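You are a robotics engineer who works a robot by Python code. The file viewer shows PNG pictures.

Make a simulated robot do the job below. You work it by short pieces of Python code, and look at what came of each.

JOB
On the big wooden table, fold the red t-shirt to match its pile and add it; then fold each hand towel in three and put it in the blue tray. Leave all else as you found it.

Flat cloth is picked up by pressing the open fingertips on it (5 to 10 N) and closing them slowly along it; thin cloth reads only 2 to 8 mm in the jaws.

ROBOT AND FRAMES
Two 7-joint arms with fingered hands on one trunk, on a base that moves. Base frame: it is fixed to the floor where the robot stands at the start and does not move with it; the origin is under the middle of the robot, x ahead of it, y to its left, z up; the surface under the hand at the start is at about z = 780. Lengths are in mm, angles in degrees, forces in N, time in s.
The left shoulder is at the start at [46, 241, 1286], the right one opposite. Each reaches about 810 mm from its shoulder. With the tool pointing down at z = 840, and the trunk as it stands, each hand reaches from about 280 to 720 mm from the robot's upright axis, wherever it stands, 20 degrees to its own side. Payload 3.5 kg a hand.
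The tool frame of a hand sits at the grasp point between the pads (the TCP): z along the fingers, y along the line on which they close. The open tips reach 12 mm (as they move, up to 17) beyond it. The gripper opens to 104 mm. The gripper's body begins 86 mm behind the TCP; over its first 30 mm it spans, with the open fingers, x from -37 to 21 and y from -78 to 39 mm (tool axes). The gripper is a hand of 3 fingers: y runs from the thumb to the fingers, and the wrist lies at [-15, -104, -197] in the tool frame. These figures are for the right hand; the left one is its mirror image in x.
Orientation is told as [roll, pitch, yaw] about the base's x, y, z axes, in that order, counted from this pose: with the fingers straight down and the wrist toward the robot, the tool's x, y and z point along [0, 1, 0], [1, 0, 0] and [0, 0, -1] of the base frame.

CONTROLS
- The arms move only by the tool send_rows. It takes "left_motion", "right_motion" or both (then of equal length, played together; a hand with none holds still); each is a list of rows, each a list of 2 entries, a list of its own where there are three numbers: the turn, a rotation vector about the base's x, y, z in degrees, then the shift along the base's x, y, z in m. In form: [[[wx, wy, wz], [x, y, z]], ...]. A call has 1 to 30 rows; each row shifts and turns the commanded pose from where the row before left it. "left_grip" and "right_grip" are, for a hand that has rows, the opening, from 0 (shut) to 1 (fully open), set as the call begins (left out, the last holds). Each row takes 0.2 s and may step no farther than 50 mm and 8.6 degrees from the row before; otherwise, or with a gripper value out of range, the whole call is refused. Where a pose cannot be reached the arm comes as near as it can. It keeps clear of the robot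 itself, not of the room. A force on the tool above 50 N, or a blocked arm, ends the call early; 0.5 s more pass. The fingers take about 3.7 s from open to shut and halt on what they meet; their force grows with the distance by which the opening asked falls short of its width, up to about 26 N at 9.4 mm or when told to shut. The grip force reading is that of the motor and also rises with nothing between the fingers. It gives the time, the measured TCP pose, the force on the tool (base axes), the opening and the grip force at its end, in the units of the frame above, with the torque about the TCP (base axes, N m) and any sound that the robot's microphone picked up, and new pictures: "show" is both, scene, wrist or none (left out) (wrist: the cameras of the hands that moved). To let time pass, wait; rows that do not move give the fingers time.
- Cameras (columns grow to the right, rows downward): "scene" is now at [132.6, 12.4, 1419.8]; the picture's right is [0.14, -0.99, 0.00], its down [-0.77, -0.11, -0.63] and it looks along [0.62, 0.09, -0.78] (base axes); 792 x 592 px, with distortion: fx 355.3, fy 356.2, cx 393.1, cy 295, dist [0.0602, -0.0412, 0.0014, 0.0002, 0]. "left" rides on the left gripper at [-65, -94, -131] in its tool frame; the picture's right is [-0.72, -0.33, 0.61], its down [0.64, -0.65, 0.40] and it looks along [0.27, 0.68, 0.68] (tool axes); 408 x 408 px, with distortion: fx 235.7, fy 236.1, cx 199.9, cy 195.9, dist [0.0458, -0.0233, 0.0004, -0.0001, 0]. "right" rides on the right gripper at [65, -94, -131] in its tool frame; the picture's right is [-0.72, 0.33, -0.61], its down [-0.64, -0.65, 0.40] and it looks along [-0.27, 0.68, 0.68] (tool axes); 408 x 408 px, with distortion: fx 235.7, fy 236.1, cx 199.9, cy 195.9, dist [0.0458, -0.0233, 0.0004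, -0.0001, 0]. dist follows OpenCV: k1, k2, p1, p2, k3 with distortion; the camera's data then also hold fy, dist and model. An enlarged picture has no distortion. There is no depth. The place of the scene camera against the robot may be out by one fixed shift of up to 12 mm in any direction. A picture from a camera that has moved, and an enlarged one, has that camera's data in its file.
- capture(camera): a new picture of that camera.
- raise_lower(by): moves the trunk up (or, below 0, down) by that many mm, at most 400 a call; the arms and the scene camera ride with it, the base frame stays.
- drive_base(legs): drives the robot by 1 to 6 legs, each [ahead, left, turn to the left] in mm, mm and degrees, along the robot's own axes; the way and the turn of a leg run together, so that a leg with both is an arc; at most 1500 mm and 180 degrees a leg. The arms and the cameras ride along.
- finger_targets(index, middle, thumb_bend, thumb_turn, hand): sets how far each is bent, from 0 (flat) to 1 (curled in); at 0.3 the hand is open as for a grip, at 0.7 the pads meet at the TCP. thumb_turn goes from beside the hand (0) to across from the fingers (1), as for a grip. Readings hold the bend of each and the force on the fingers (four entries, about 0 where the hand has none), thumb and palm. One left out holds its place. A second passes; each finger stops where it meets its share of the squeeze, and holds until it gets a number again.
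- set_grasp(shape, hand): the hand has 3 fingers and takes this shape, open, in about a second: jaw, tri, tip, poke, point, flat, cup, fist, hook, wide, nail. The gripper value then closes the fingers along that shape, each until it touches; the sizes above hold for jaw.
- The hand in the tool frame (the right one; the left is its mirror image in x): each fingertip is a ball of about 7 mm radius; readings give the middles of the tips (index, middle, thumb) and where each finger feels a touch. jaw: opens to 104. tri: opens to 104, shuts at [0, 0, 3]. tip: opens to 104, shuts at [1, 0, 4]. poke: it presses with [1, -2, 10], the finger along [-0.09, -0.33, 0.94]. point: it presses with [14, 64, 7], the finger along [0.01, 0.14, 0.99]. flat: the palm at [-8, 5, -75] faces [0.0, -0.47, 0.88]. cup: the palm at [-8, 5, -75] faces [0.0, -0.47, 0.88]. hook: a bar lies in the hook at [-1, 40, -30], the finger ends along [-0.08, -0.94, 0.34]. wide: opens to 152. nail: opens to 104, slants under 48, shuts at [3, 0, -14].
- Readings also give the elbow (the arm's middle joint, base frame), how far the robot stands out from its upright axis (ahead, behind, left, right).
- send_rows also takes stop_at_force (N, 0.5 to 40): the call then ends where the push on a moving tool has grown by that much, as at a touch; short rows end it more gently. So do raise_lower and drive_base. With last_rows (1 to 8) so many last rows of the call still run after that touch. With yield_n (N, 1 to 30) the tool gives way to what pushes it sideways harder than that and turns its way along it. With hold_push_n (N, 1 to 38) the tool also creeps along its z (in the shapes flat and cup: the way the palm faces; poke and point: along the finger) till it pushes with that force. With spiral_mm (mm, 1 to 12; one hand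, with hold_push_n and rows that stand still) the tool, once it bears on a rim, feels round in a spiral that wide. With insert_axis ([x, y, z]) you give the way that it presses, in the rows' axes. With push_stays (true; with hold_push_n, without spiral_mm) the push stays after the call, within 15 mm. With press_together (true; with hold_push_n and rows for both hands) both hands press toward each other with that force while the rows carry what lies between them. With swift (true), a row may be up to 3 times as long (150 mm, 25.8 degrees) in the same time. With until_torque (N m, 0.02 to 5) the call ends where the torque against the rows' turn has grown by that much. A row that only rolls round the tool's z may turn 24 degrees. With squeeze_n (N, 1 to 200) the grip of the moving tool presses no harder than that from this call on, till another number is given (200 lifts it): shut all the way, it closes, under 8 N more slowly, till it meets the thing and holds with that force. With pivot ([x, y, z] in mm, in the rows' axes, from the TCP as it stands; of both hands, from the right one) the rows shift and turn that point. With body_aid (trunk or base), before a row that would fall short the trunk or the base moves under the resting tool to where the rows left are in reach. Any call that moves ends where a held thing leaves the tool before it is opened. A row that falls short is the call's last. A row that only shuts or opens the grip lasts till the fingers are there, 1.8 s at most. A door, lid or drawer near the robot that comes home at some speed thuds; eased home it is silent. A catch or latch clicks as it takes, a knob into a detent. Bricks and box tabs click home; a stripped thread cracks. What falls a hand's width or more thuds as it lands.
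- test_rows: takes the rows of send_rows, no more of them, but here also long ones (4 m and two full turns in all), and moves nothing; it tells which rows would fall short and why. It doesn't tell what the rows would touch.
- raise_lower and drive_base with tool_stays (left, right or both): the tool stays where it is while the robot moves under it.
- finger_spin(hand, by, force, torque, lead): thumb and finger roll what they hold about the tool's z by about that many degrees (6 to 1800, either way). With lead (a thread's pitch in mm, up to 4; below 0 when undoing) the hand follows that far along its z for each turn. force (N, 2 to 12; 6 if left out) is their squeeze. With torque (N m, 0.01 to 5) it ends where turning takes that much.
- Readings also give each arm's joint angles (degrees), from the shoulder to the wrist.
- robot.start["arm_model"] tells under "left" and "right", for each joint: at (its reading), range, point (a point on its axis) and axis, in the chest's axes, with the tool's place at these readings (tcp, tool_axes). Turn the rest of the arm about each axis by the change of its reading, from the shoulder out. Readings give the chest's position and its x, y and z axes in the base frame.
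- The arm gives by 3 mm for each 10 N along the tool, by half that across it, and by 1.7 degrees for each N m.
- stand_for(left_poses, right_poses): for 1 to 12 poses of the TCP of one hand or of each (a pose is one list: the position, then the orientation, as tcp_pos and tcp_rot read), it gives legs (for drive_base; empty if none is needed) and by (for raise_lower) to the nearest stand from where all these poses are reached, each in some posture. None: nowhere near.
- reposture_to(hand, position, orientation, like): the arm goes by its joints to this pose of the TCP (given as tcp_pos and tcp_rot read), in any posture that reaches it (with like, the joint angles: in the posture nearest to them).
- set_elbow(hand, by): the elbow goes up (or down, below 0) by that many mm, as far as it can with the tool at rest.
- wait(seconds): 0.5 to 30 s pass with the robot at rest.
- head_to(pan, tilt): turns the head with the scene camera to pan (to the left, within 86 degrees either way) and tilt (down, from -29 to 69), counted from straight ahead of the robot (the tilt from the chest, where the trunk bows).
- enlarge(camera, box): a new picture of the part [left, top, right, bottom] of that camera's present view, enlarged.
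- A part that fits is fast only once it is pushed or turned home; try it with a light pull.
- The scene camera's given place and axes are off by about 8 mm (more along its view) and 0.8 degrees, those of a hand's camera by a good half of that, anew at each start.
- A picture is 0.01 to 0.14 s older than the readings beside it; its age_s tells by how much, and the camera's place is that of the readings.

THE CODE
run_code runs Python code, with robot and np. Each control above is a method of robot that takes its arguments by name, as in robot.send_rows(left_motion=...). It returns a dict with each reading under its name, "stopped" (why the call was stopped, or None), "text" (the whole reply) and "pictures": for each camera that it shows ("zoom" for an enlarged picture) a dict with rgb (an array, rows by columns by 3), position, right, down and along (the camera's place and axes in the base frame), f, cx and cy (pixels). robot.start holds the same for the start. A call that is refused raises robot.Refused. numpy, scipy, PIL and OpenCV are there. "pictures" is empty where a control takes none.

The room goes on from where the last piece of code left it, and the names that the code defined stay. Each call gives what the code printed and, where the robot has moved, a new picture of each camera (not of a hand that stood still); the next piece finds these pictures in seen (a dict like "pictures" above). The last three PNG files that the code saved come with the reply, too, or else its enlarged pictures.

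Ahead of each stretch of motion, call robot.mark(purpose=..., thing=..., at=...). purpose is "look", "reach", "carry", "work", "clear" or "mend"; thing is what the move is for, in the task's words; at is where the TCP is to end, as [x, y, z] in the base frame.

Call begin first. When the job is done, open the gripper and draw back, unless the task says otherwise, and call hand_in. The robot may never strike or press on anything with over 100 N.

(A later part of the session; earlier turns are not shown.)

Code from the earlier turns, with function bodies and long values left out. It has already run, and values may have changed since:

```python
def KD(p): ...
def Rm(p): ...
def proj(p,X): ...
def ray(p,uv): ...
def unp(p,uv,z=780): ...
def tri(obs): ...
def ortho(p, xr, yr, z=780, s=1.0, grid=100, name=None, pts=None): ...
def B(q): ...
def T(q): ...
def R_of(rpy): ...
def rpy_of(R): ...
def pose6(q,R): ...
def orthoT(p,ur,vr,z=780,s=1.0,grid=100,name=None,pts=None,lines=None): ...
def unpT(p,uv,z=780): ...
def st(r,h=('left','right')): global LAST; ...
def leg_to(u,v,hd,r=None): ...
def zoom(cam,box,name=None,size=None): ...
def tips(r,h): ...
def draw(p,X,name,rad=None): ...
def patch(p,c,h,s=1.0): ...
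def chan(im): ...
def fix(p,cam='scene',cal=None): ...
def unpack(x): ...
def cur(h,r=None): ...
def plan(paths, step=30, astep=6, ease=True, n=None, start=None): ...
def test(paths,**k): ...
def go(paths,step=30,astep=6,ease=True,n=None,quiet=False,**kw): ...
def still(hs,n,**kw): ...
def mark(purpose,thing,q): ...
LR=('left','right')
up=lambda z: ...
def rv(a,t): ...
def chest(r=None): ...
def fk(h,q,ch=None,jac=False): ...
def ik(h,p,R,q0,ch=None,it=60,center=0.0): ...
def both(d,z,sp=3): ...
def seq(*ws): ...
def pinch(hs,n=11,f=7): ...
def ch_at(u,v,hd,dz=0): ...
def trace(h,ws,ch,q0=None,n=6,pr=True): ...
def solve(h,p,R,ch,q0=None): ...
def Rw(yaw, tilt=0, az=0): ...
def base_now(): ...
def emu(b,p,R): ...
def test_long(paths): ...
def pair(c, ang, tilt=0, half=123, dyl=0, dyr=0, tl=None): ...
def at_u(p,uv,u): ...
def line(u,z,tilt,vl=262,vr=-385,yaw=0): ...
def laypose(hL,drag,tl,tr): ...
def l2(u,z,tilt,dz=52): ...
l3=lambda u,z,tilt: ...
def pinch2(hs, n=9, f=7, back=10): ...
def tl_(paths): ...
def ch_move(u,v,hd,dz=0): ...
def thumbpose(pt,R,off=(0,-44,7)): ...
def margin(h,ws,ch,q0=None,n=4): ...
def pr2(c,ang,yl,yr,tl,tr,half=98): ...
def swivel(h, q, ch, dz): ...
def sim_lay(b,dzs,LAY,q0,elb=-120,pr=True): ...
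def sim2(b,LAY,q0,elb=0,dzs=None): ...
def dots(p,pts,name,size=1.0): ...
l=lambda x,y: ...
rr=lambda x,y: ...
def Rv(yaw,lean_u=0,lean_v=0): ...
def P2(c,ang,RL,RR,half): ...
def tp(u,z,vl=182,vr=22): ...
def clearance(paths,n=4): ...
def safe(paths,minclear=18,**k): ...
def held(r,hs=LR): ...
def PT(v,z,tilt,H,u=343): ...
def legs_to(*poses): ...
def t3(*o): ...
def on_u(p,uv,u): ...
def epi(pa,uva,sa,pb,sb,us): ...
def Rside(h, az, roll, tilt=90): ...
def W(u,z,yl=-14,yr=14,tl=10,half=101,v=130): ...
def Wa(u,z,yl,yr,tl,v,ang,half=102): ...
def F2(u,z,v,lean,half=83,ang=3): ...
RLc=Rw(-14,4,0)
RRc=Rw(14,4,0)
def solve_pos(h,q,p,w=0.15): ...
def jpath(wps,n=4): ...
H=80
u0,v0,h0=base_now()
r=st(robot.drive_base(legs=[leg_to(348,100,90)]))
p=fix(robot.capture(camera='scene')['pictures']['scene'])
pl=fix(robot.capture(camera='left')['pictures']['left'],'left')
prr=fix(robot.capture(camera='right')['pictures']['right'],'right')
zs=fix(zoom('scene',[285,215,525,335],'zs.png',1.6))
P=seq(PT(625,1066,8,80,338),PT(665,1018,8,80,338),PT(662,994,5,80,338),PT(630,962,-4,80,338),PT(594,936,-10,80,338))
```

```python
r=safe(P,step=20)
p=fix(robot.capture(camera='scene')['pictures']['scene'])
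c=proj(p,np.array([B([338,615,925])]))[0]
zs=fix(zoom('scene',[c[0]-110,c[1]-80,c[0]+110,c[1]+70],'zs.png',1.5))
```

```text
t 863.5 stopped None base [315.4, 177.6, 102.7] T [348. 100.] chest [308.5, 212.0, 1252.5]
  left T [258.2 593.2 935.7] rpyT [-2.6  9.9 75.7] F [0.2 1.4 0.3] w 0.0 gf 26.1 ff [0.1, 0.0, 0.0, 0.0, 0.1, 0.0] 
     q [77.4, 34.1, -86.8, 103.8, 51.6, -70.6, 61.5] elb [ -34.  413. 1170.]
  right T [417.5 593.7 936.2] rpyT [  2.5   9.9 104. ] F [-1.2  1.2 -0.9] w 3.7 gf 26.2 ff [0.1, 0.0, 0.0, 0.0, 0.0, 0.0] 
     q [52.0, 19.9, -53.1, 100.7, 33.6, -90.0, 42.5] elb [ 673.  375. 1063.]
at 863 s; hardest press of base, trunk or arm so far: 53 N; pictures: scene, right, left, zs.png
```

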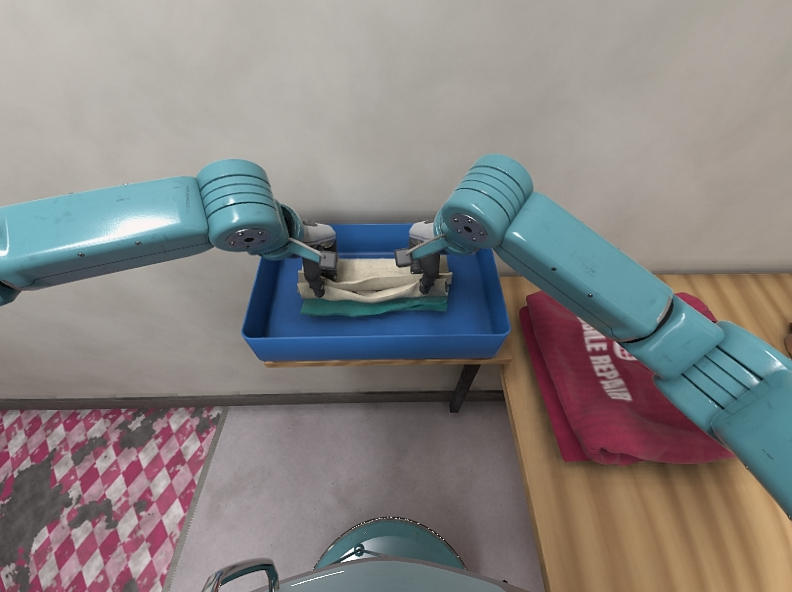

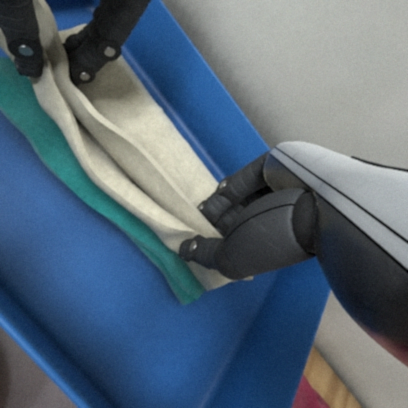

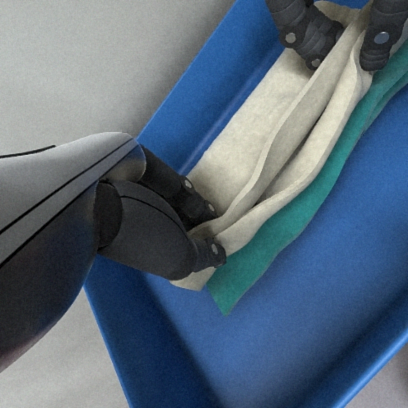

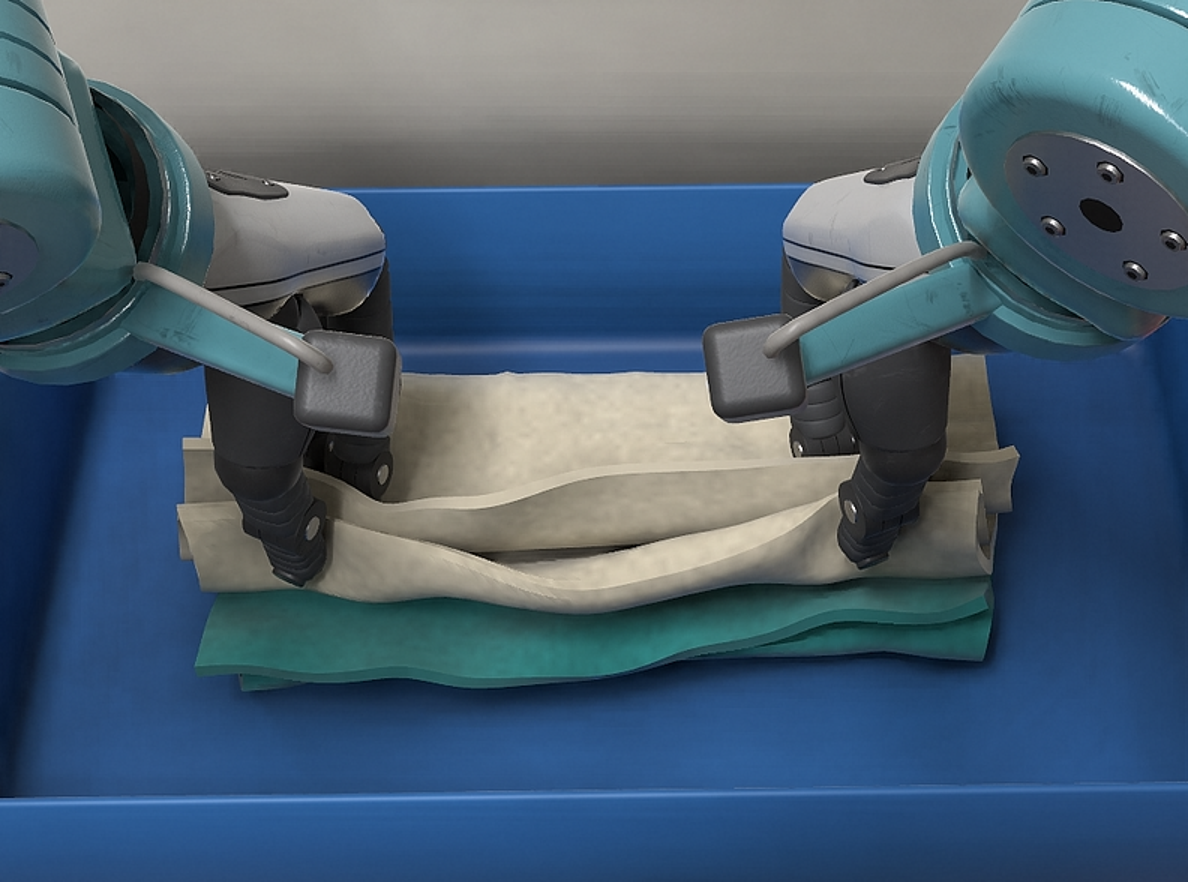

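```python
mark('clear','cream hand towel',(258,560,1060))
d=B([0,-3.2,1.6])/1000
r=st(robot.send_rows(left_motion=[[[0,0,0],[float(x) for x in d]]]*6,right_motion=[[[0,0,0],[float(x) for x in d]]]*6,left_grip=0.45,right_grip=0.45))
P=seq(PT(566,975,-8,82,338),PT(548,1060,0,95,360))
print(clearance(P))
r=safe(P,step=25)
p=fix(robot.capture(camera='scene')['pictures']['scene'])
c=proj(p,np.array([B([338,615,925])]))[0]
zs=fix(zoom('scene',[c[0]-110,c[1]-80,c[0]+110,c[1]+70],'zs.png',1.5))
zl=fix(zoom('left',[190,130,408,348],'zl.png',2),'left')
zr=fix(zoom('right',[0,130,230,360],'zr.png',2),'right')
```

```text
t 865.2 stopped None base [315.4, 177.6, 102.7] T [348. 100.] chest [308.4, 212.0, 1252.7]
  left T [257.8 574.5 945.4] rpyT [-2.5  9.8 75.7] F [-0.3  0.9  0. ] w 48.0 gf 0.1 ff [0.0, 0.0, 0.0, 0.1, 0.0, 0.0] 
     q [78.5, 35.8, -87.4, 109.2, 51.4, -72.7, 64.8] elb [ -42.  410. 1176.]
  right T [417.7 574.5 945.4] rpyT [  2.6   9.9 104. ] F [-0.4  0.2 -0.6] w 47.7 gf 0.1 ff [0.0, 0.0, 0.1, 0.0, 0.0, 0.1] 
     q [51.0, 21.0, -52.9, 106.0, 33.6, -93.2, 44.8] elb [ 679.  371. 1061.]
(121, 'right', 'tray', array([ 570.,  441., 1114.]))
t 867.0 stopped None base [315.4, 177.5, 102.7] T [348. 100.] chest [308.4, 211.8, 1253.0]
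  left T [ 264.8  548.2 1060.4] rpyT [ 0.2 -0.3 76. ] F [-0.3  0.7  0. ] w 48.0 gf 0.1 ff [0.0, 0.1, 0.1, 0.0, 0.0, 0.1] 
     q [88.9, 37.7, -81.8, 126.3, 52.5, -86.2, 73.8] elb [ -51.  414. 1227.]
  right T [ 455.   548.1 1059.9] rpyT [ -0.3  -0.3 104.1] F [-0.1  0.2 -0.7] w 47.7 gf 0.0 ff [0.1, 0.0, 0.1, 0.0, 0.0, 0.0] 
     q [58.7, 28.8, -47.7, 126.9, 39.1, -105.1, 50.6] elb [ 718.  383. 1103.]
at 867 s; hardest press of base, trunk or arm so far: 53 N; pictures: scene, right, left, zs.png, zl.png, zr.png
```

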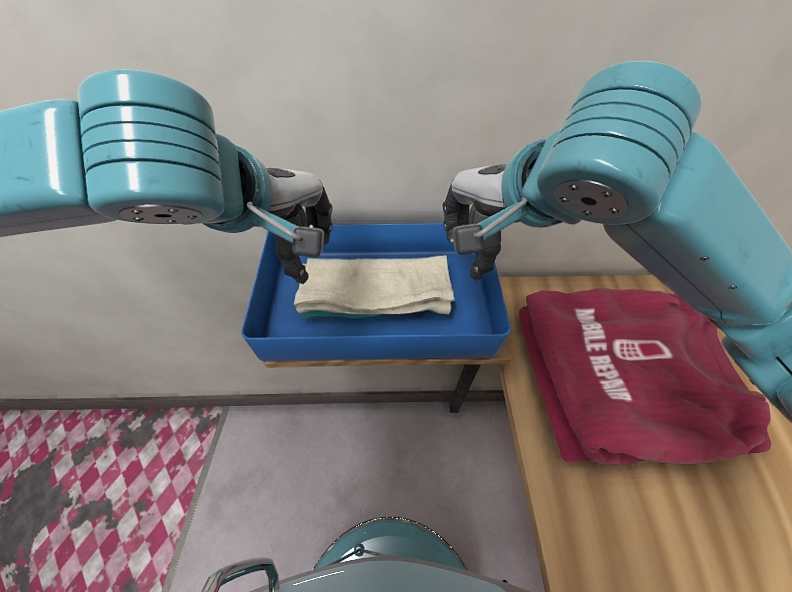

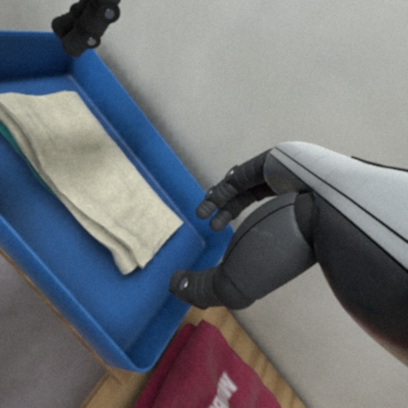

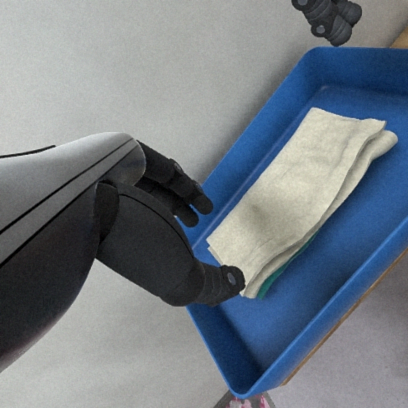

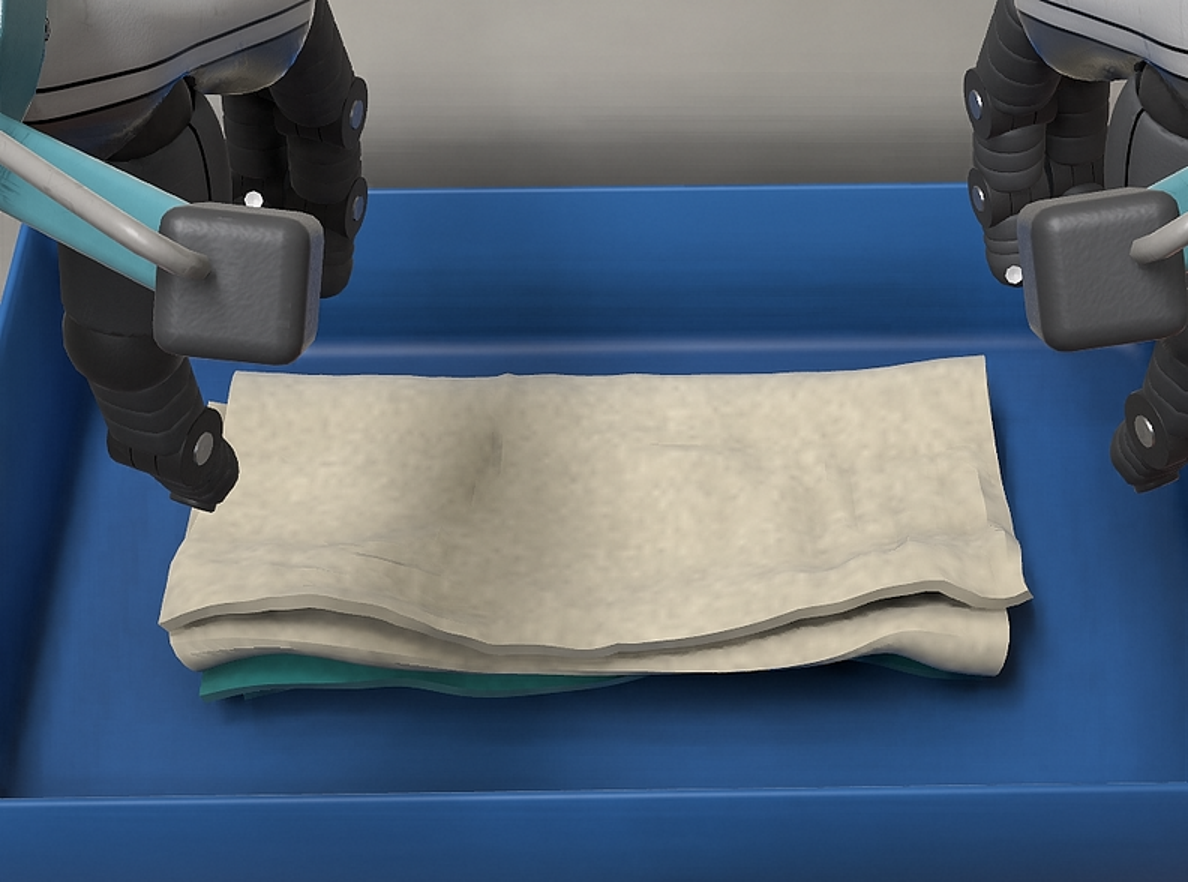

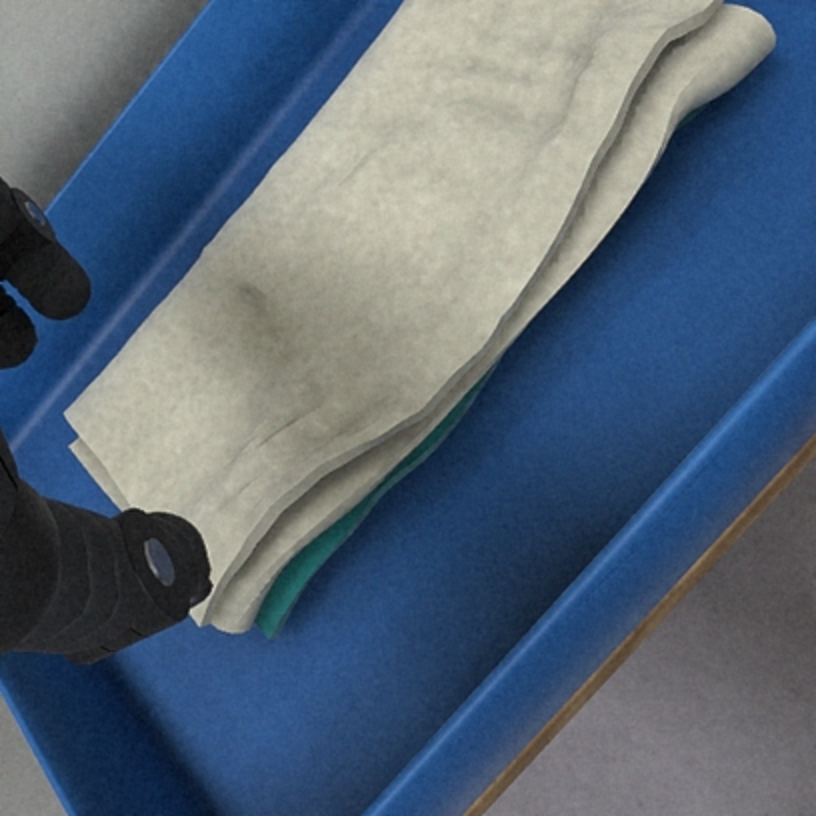

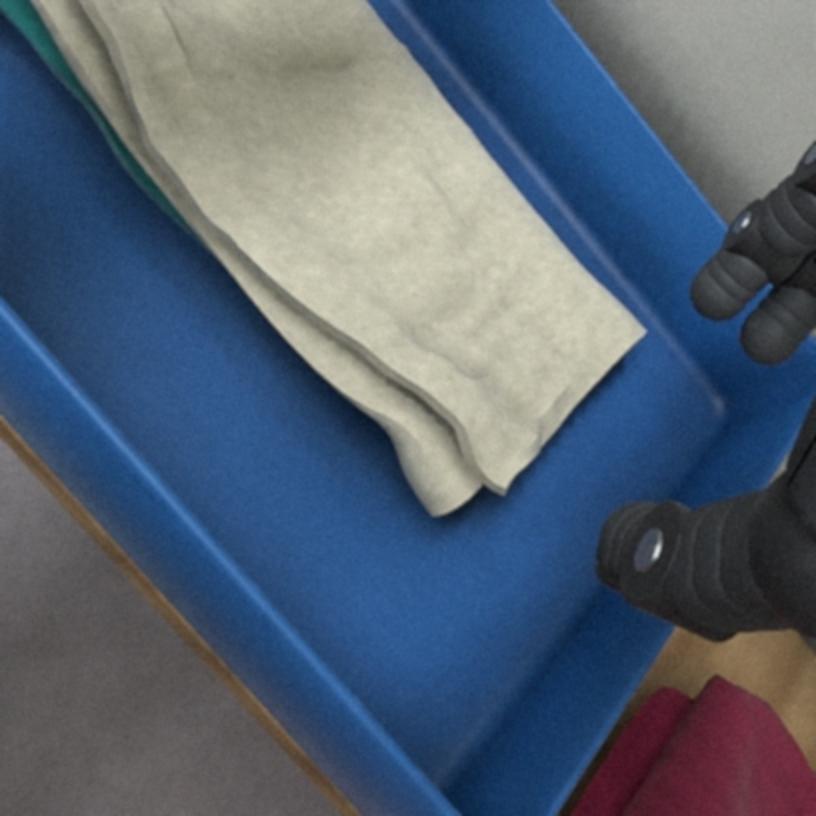

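```python
mark('reach','brown hand towel',(1110,465,800))
r=st(robot.drive_base(legs=legs_to((372,115,22),(388,180,3))))
p=fix(robot.capture(camera='scene')['pictures']['scene'])
c=proj(p,np.array([B([1160,520,820])]))[0]; print(c)
zs=fix(zoom('scene',[c[0]-60,c[1]-45,c[0]+60,c[1]+45],'zs.png',1.5))
pl=fix(robot.capture(camera='left')['pictures']['left'],'left'); prr=fix(robot.capture(camera='right')['pictures']['right'],'right')
print(proj(pl,np.array([B([1160,520,820])])),proj(prr,np.array([B([1160,520,820])])))
```

```text
t 871.5 stopped None base [336.9, 261.5, 15.5] T [388. 177.] chest [369.3, 274.2, 1253.1]
  left T [ 831.   286.1 1060.5] rpyT [  0.2  -0.3 -11.2] F [-0.1  0.1  0.4] w 48.0 gf 0.1 ff [0.1, 0.0, 0.1, 0.0, 0.1, 0.1] 
     q [88.9, 37.7, -81.8, 126.2, 52.5, -86.1, 73.7] elb [ 682.  595. 1227.]
  right T [ 840.    95.8 1059.9] rpyT [-0.2 -0.3 16.9] F [ 1.   1.1 -1. ] w 47.7 gf 0.1 ff [0.1, 0.0, 0.0, 0.1, 0.0, 0.0] 
     q [58.6, 28.8, -47.7, 126.8, 39.1, -105.1, 50.5] elb [ 688. -175. 1103.]
[252.46089894 211.81189304]
[[142.32217202 250.05635891]] [[97.41954834 43.82488062]]
at 871 s; hardest press of base, trunk or arm so far: 53 N; pictures: scene, right, left, zs.png
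```

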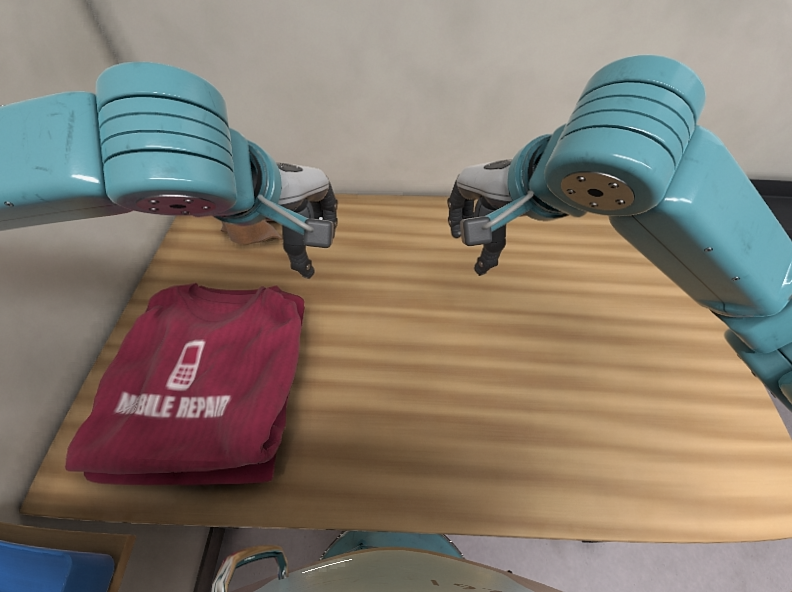

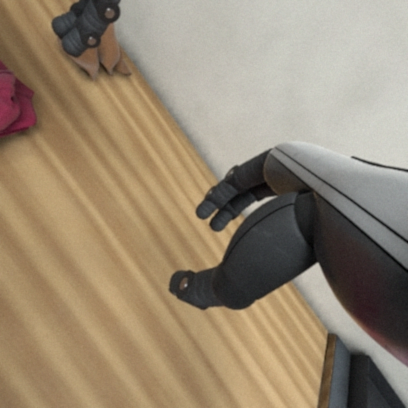

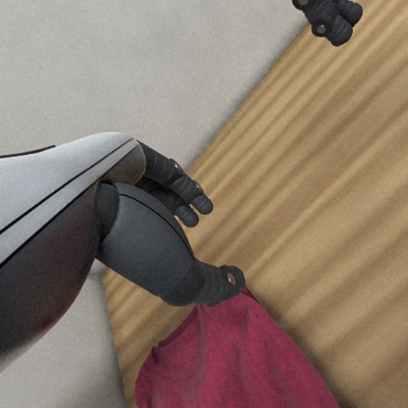

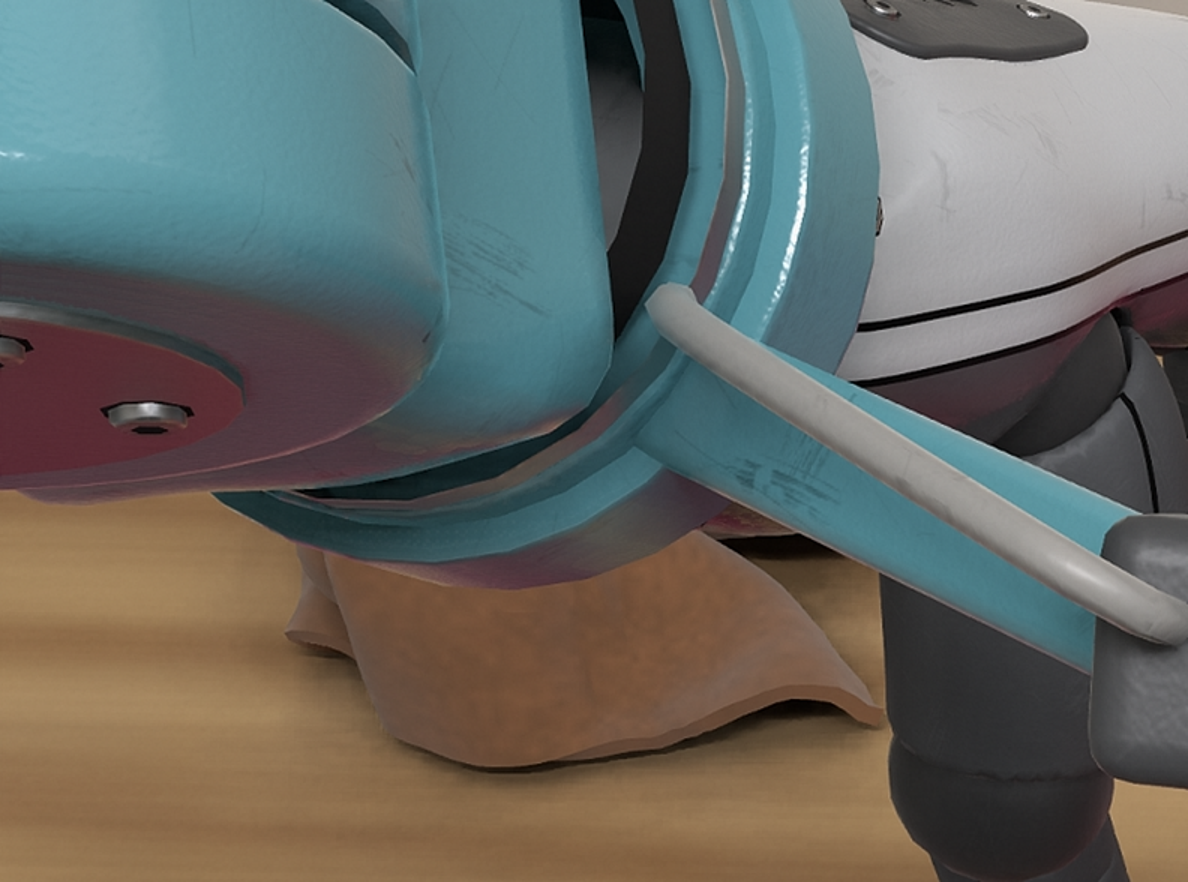

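```python
P={'left':[((1082,455,1050),Rw(-8,8,0))]}
print(tl_(P),clearance(P))
r=safe(P,step=40,left_grip=0.42)
r=st(robot.raise_lower(by=-125))
p=fix(robot.capture(camera='scene')['pictures']['scene'])
c=proj(p,np.array([B([1160,500,820])]))[0]; print(c)
zs=fix(zoom('scene',[c[0]-60,c[1]-45,c[0]+60,c[1]+45],'zs.png',1.5))
pl=fix(robot.capture(camera='left')['pictures']['left'],'left')
c=proj(pl,np.array([B([1125,480,795])]))[0]; print(c)
zl=fix(zoom('left',[c[0]-80,c[1]-80,c[0]+80,c[1]+80],'zl.png',2.4),'left')
prr=fix(robot.capture(camera='right')['pictures']['right'],'right')
c=proj(prr,np.array([B([1150,490,815])]))[0]; print(c)
zr=fix(zoom('right',[max(0,c[0]-55),max(0,c[1]-55),max(0,c[0]-55)+110,max(0,c[1]-55)+110],'zr.png',2.4),'right')
```

```text
every row is in reach (59, 'left', 'wall', array([ 664.,  617., 1223.]))
t 873.6 stopped None base [336.9, 261.7, 15.5] T [388. 177.] chest [369.4, 274.6, 1253.4]
  left T [1082.2  455.4 1049.6] rpyT [ 0.9 -7.9 -8.2] F [-0.2  0.6 -0.2] w 44.0 gf 0.1 ff [0.0, 0.0, 0.0, 0.0, 0.0, 0.0] 
     q [86.6, 34.1, -77.1, 62.6, 63.7, -51.4, 22.0] elb [ 691.  580. 1218.]
t 875.6 stopped None base [336.8, 261.7, 15.5] T [388. 177.] chest [405.2, 284.5, 1128.6]
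  left T [1081.2  455.   926.5] rpyT [ 0.9 -7.7 -8.2] F [ 0.2  0.6 -0.2] w 44.0 gf 0.0 ff [0.1, 0.0, 0.0, 0.0, 0.0, 0.1] 
     q [73.5, 33.1, -43.8, 77.6, 44.4, -69.1, 18.0] elb [ 708.  582. 1020.]
  right T [839.6  96.1 936.3] rpyT [-0.2 -0.5 17. ] F [-0.2  0.5 -0.9] w 47.7 gf 0.1 ff [0.0, 0.0, 0.0, 0.0, 0.0, 0.0] 
     q [57.3, 23.8, -41.1, 135.0, 34.1, -115.1, 48.2] elb [ 711. -152.  943.]
[236.02956937 178.25879128]
[253.03986734 272.08139422]
[122.61505157   5.78315725]
at 876 s; hardest press of base, trunk or arm so far: 53 N; pictures: scene, right, left, zs.png, zl.png, zr.png
```

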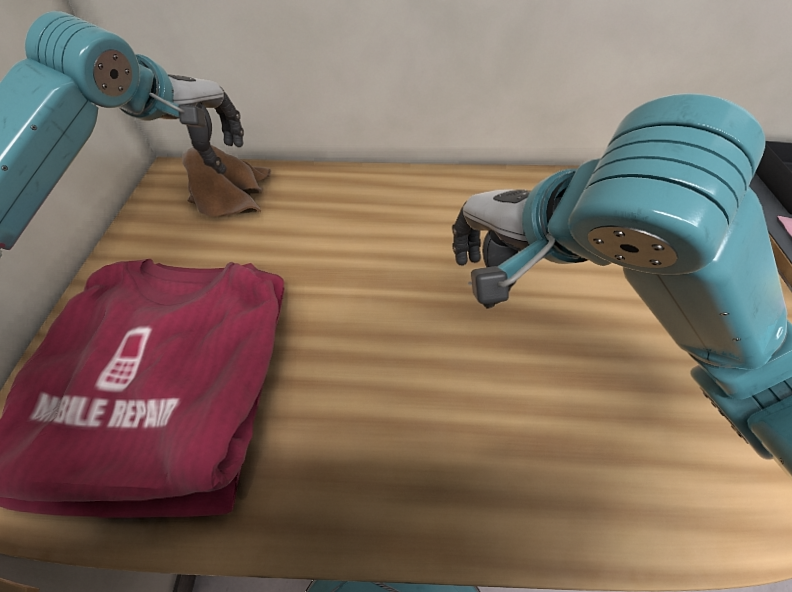

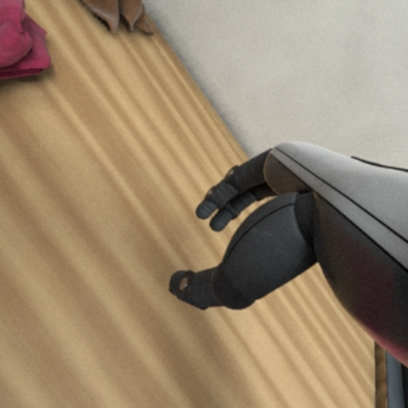

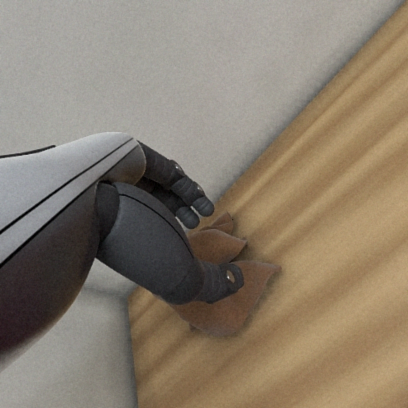

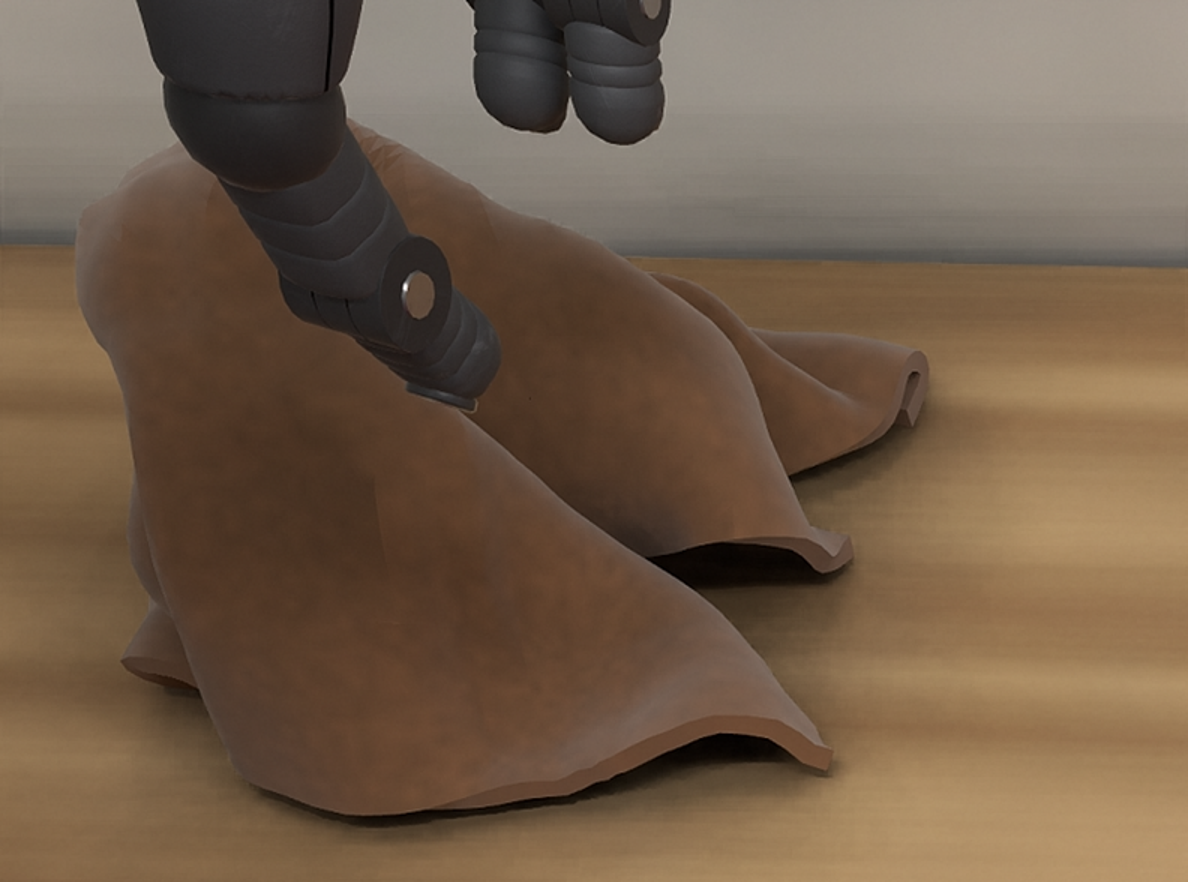

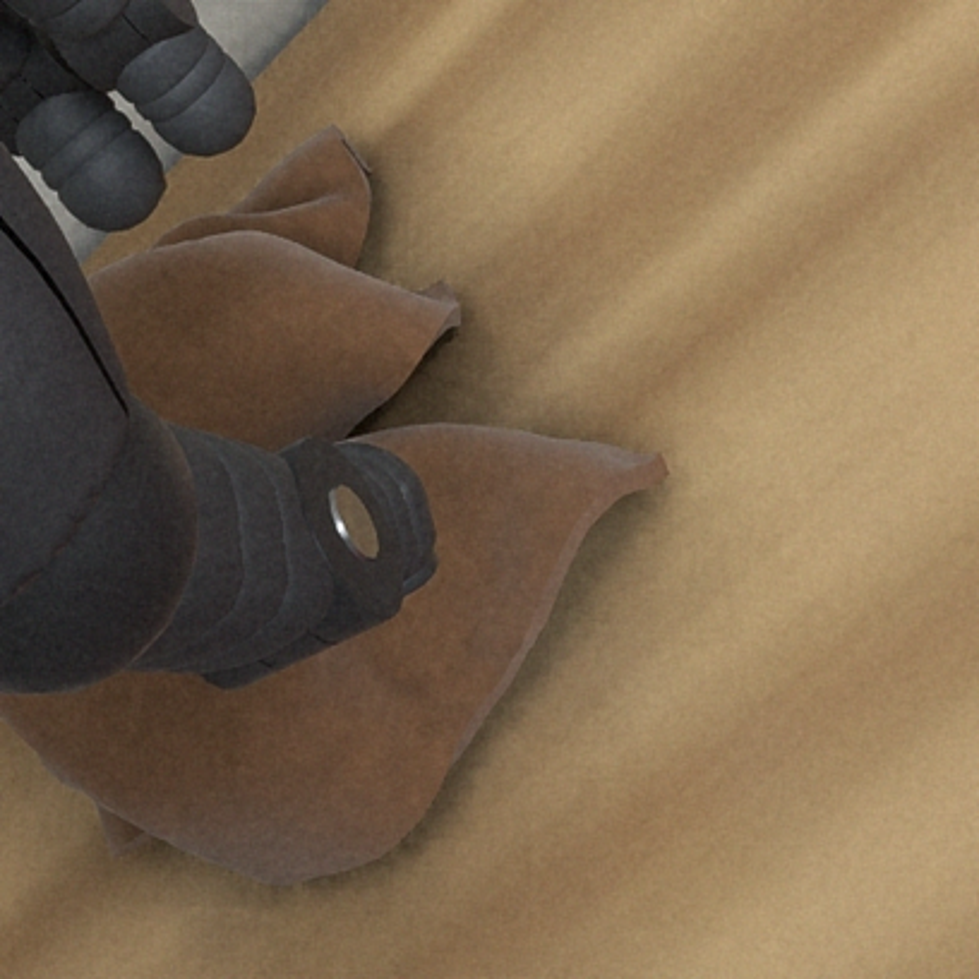

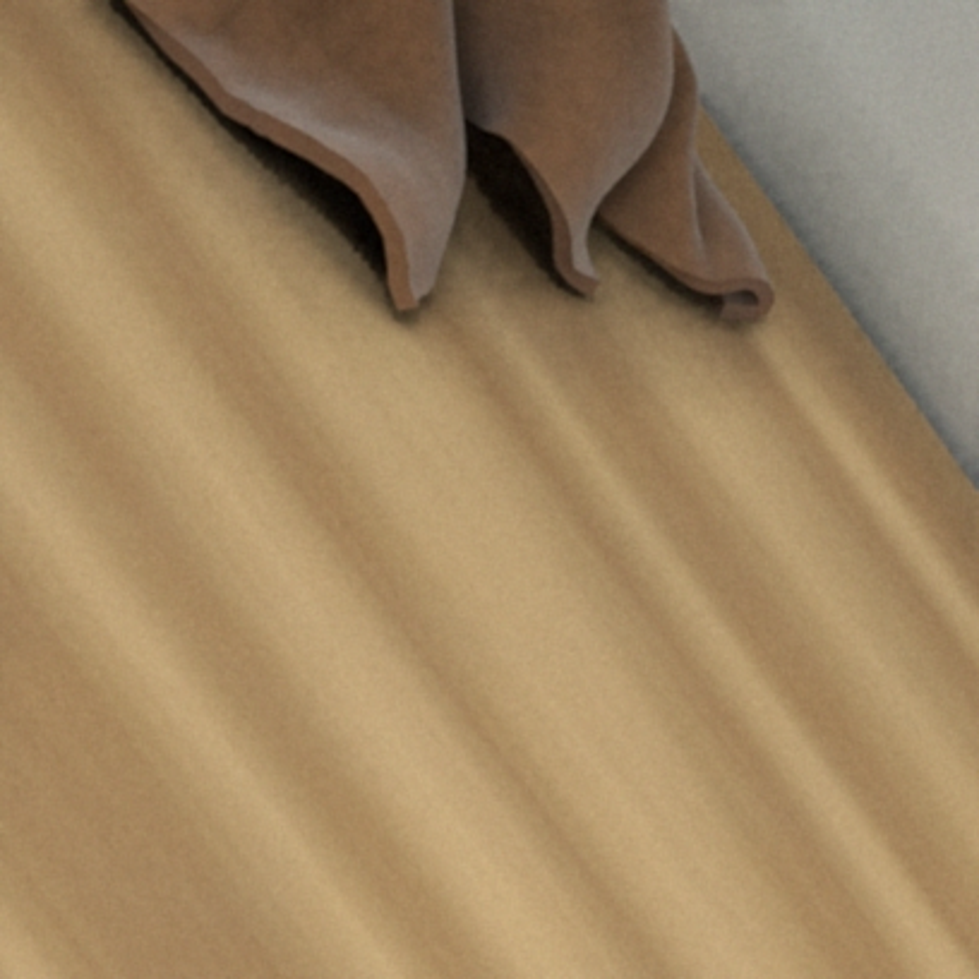

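```python
print('tip',t3((zs,(830,765),1.5),(zl,(667,472),2.4),(zr,(408,305),2.4)))
print('arch',t3((zs,(745,720),1.5),(zl,(597,515),2.4),(zr,(362,185),2.4)))
print('hem',t3((zs,(530,792),1.5),(zl,(490,712),2.4),(zr,(222,100),2.4)))
print('tip2',t3((zs,(830,568),1.5),(zl,(458,322),2.4),(zr,(588,290),2.4)))
for uv in [(560,438),(450,425),(360,438)]:
    print(uv,epi(zl,uv,2.4,zr,2.4,(1115,1125,1135,1145,1155)))
orthoT(pl,(1050,1220),(400,570),z=792,s=5,grid=20,name='o.png')
```

```text
tip (array([1109.,  452.,  785.]), [[np.float64(-2.7), np.float64(-3.0)], [np.float64(0.9), np.float64(-0.3)], [np.float64(-0.5), np.float64(1.5)]])
arch (array([1103.,  464.,  801.]), [[np.float64(-9.1), np.float64(0.1)], [np.float64(2.8), np.float64(1.4)], [np.float64(5.1), np.float64(3.3)]])
hem (array([1102.,  508.,  783.]), [[np.float64(3.7), np.float64(-0.4)], [np.float64(-1.1), np.float64(-2.9)], [np.float64(-4.2), np.float64(-2.2)]])
tip2 (array([1172.,  467.,  782.]), [[np.float64(2.6), np.float64(-2.2)], [np.float64(-1.2), np.float64(-4.3)], [np.float64(-6.1), np.float64(-1.0)]])
(560, 438) [([1115.0, 460.0, 809.0], [448.0, 183.0]), ([1125.0, 463.0, 793.0], [446.0, 241.0]), ([1135.0, 466.0, 777.0], [444.0, 295.0]), ([1145.0, 470.0, 761.0], [442.0, 345.0]), ([1155.0, 473.0, 745.0], [440.0, 392.0])]
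(450, 425) [([1115.0, 468.0, 834.0], [472.0, 32.0]), ([1125.0, 472.0, 820.0], [470.0, 89.0]), ([1135.0, 476.0, 806.0], [469.0, 141.0]), ([1145.0, 480.0, 792.0], [468.0, 190.0]), ([1155.0, 484.0, 778.0], [466.0, 236.0])]
(360, 438) [([1115.0, 478.0, 849.0], [470.0, -82.0]), ([1125.0, 482.0, 836.0], [469.0, -27.0]), ([1135.0, 487.0, 823.0], [467.0, 24.0]), ([1145.0, 492.0, 810.0], [466.0, 71.0]), ([1155.0, 496.0, 796.0], [465.0, 115.0])]
at 876 s; hardest press of base, trunk or arm so far: 53 N; pictures: o.png
```

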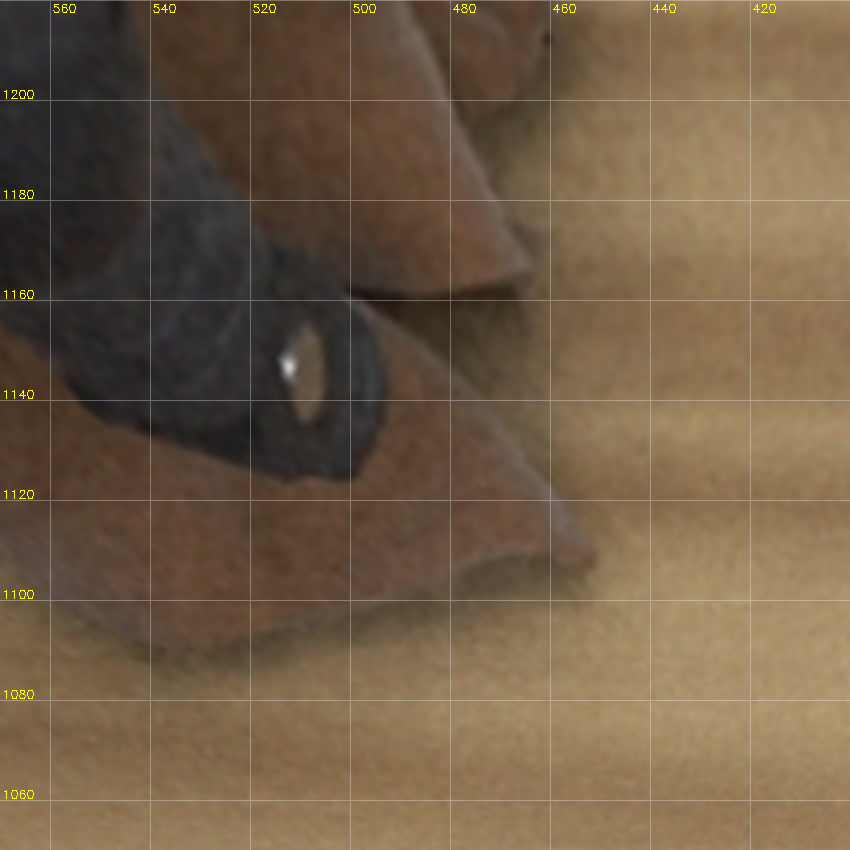

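```python
for tilt in (2,4,6,8):
    R=Rw(-13,tilt,0)
    P={'left':[((1112,467,850),R),((1114,468,799),R)]}
    t=tl_({'left':P['left']+[((1114,468,789),R)]}); print(tilt,t,clearance(P))
    if 'every' in t: break
r=safe(P,step=25)
r=pinch(['left'],11,6)
print(r['left_fingertips'])
mark('carry','brown hand towel',(990,230,1215))
r=safe({'left':[((1106,462,875),R)]},step=20)
zl=zoom('left',[150,150,350,350],'zl.png',2)
zs=zoom('scene',[170,120,300,230],'zs.png',1.3)
```

```text
2 every row is in reach (69, 'left', 'tray', array([ 590.,  500., 1072.]))
t 877.4 stopped None base [336.9, 261.7, 15.5] T [388. 177.] chest [405.9, 284.7, 1128.4]
  left T [1115.3  468.6  797.2] rpyT [  0.7  -2.3 -12.9] F [0.4 0.4 0.6] w 44.0 gf 0.0 ff [0.0, 0.0, 0.1, 0.0, 0.0, 0.0] 
     q [72.8, 21.4, -44.7, 43.3, 50.8, -51.9, -5.7] elb [ 730.  526. 1004.]
t 878.4 stopped None base [336.9, 261.7, 15.5] T [388. 177.] chest [405.3, 284.4, 1128.6]
  left T [1115.5  468.   793.8] rpyT [  0.6  -2.2 -12.9] F [-0.1  1.   6.6] w 44.3 gf 0.1 ff [0.0, 0.1, 0.0, 0.0, 6.2, 0.0] 
     q [72.9, 20.8, -44.6, 41.9, 51.0, -51.3, -6.4] elb [ 731.  523. 1004.]
t 883.0 stopped None base [336.9, 261.7, 15.5] T [388. 177.] chest [405.2, 284.4, 1128.5]
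  left T [1115.8  468.4  793.9] rpyT [  0.7  -2.3 -12.9] F [-0.2  1.2  7.3] w 0.0 gf 25.8 ff [0.1, 0.0, 0.0, 0.0, 6.2, 0.0] 
     q [72.8, 20.8, -44.5, 41.9, 50.9, -51.2, -6.5] elb [ 731.  523. 1004.]
[[-6.5, -0.5, 2.1], [10.7, 0.3, 4.1], [1.0, -12.2, 4.2]]
t 884.6 stopped None base [336.9, 261.7, 15.5] T [388. 177.] chest [405.9, 284.7, 1128.4]
  left T [1105.8  462.6  872.4] rpyT [  0.7  -1.8 -12.9] F [ 0.1  0.7 -0.4] w 0.0 gf 26.4 ff [0.0, 0.0, 0.1, 0.0, 0.1, 0.0] 
     q [75.8, 25.6, -43.5, 56.5, 49.2, -64.1, 1.6] elb [ 728.  547. 1022.]
at 885 s; hardest press of base, trunk or arm so far: 53 N; pictures: scene, left, zl.png, zs.png
```

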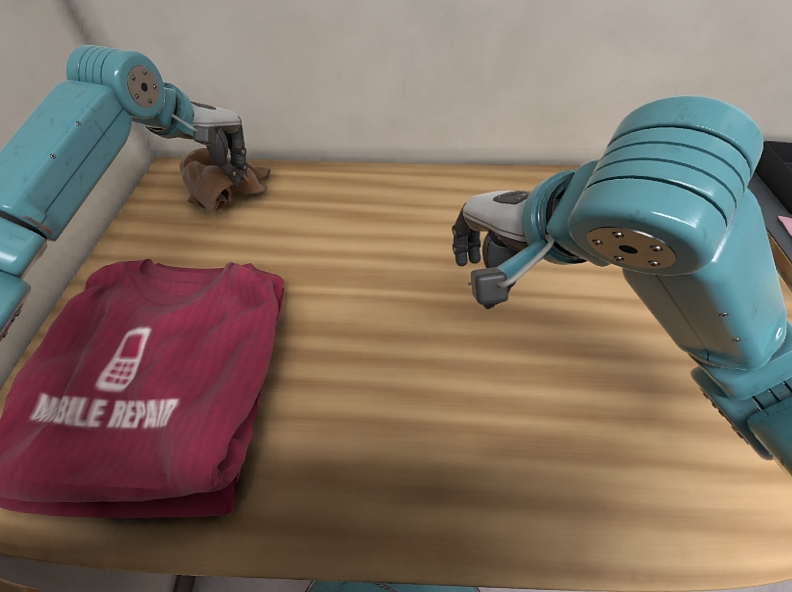

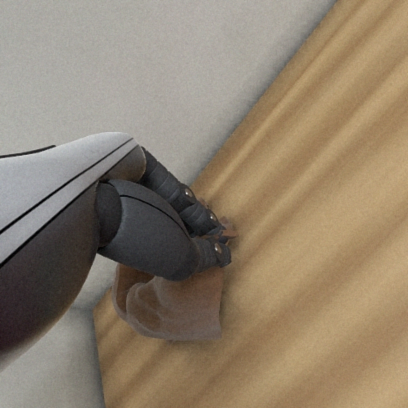

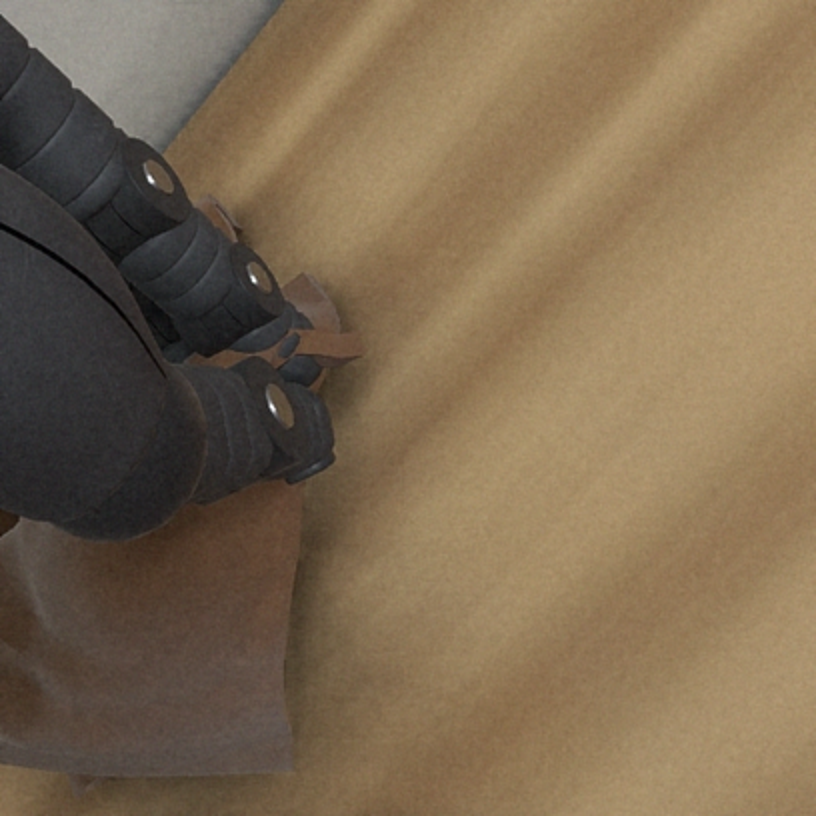

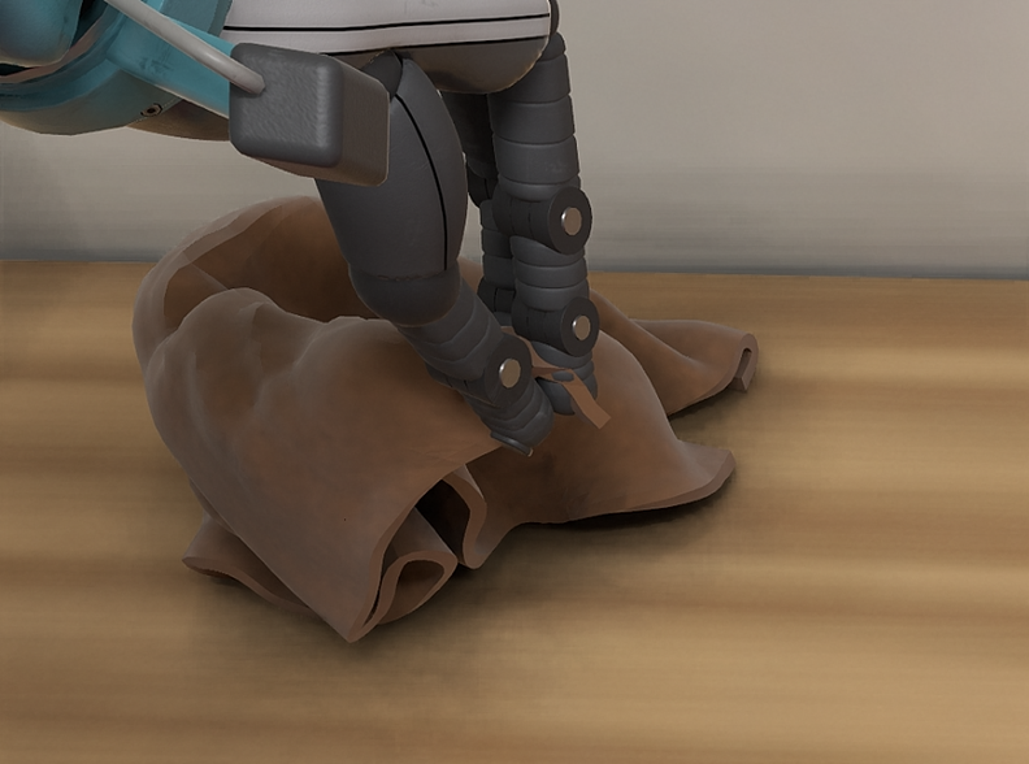

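```python
r=st(robot.raise_lower(by=125))
P={'left':[((1085,440,1130),Rw(-12,4,0)),((1055,370,1215),Rw(-12,6,0)),((1005,245,1220),Rw(-12,6,0))]}
print(tl_(P),clearance(P))
r=safe(P,step=38)
robot.wait(seconds=1)
p=fix(robot.capture(camera='scene')['pictures']['scene'])
zs=fix(zoom('scene',[210,10,520,300],'zs.png',1.6))
prr=fix(robot.capture(camera='right')['pictures']['right'],'right')
zr=fix(zoom('right',[40,0,320,220],'zr.png',2.4),'right')
```

```text
t 887.0 stopped None base [337.0, 261.7, 15.5] T [388. 177.] chest [369.8, 274.9, 1253.3]
  left T [1105.3  462.   995.4] rpyT [  0.3  -1.8 -13. ] F [ 0.4  1.  -0.3] w 0.0 gf 25.9 ff [0.0, 0.0, 0.0, 0.1, 0.0, 0.0] 
     q [76.3, 11.7, -24.9, 29.4, 37.2, -59.8, -15.9] elb [ 722.  484. 1179.]
  right T [ 840.5   96.5 1058.9] rpyT [-0.3 -0.4 17. ] F [ 0.4  0.3 -0.7] w 47.7 gf 0.1 ff [0.0, 0.1, 0.1, 0.0, 0.1, 0.1] 
     q [49.9, 20.5, -37.5, 127.0, 30.3, -111.8, 39.9] elb [ 674. -138. 1062.]
every row is in reach (172, 'left', 'wall', array([ 721.,  504., 1200.]))
t 891.1 stopped None base [336.9, 261.7, 15.5] T [388. 177.] chest [369.3, 274.7, 1253.5]
  left T [1004.5  245.  1221.2] rpyT [  1.5  -5.8 -12. ] F [ 0.3  1.1 -0.2] w 0.0 gf 25.9 ff [0.0, 0.0, 0.0, 0.0, 0.0, 0.0] 
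     q [89.7, 6.6, -46.4, 73.6, 40.0, -94.6, 31.4] elb [ 735.  449. 1242.]
at 896 s; hardest press of base, trunk or arm so far: 53 N; pictures: scene, right, left, zs.png, zr.png
```

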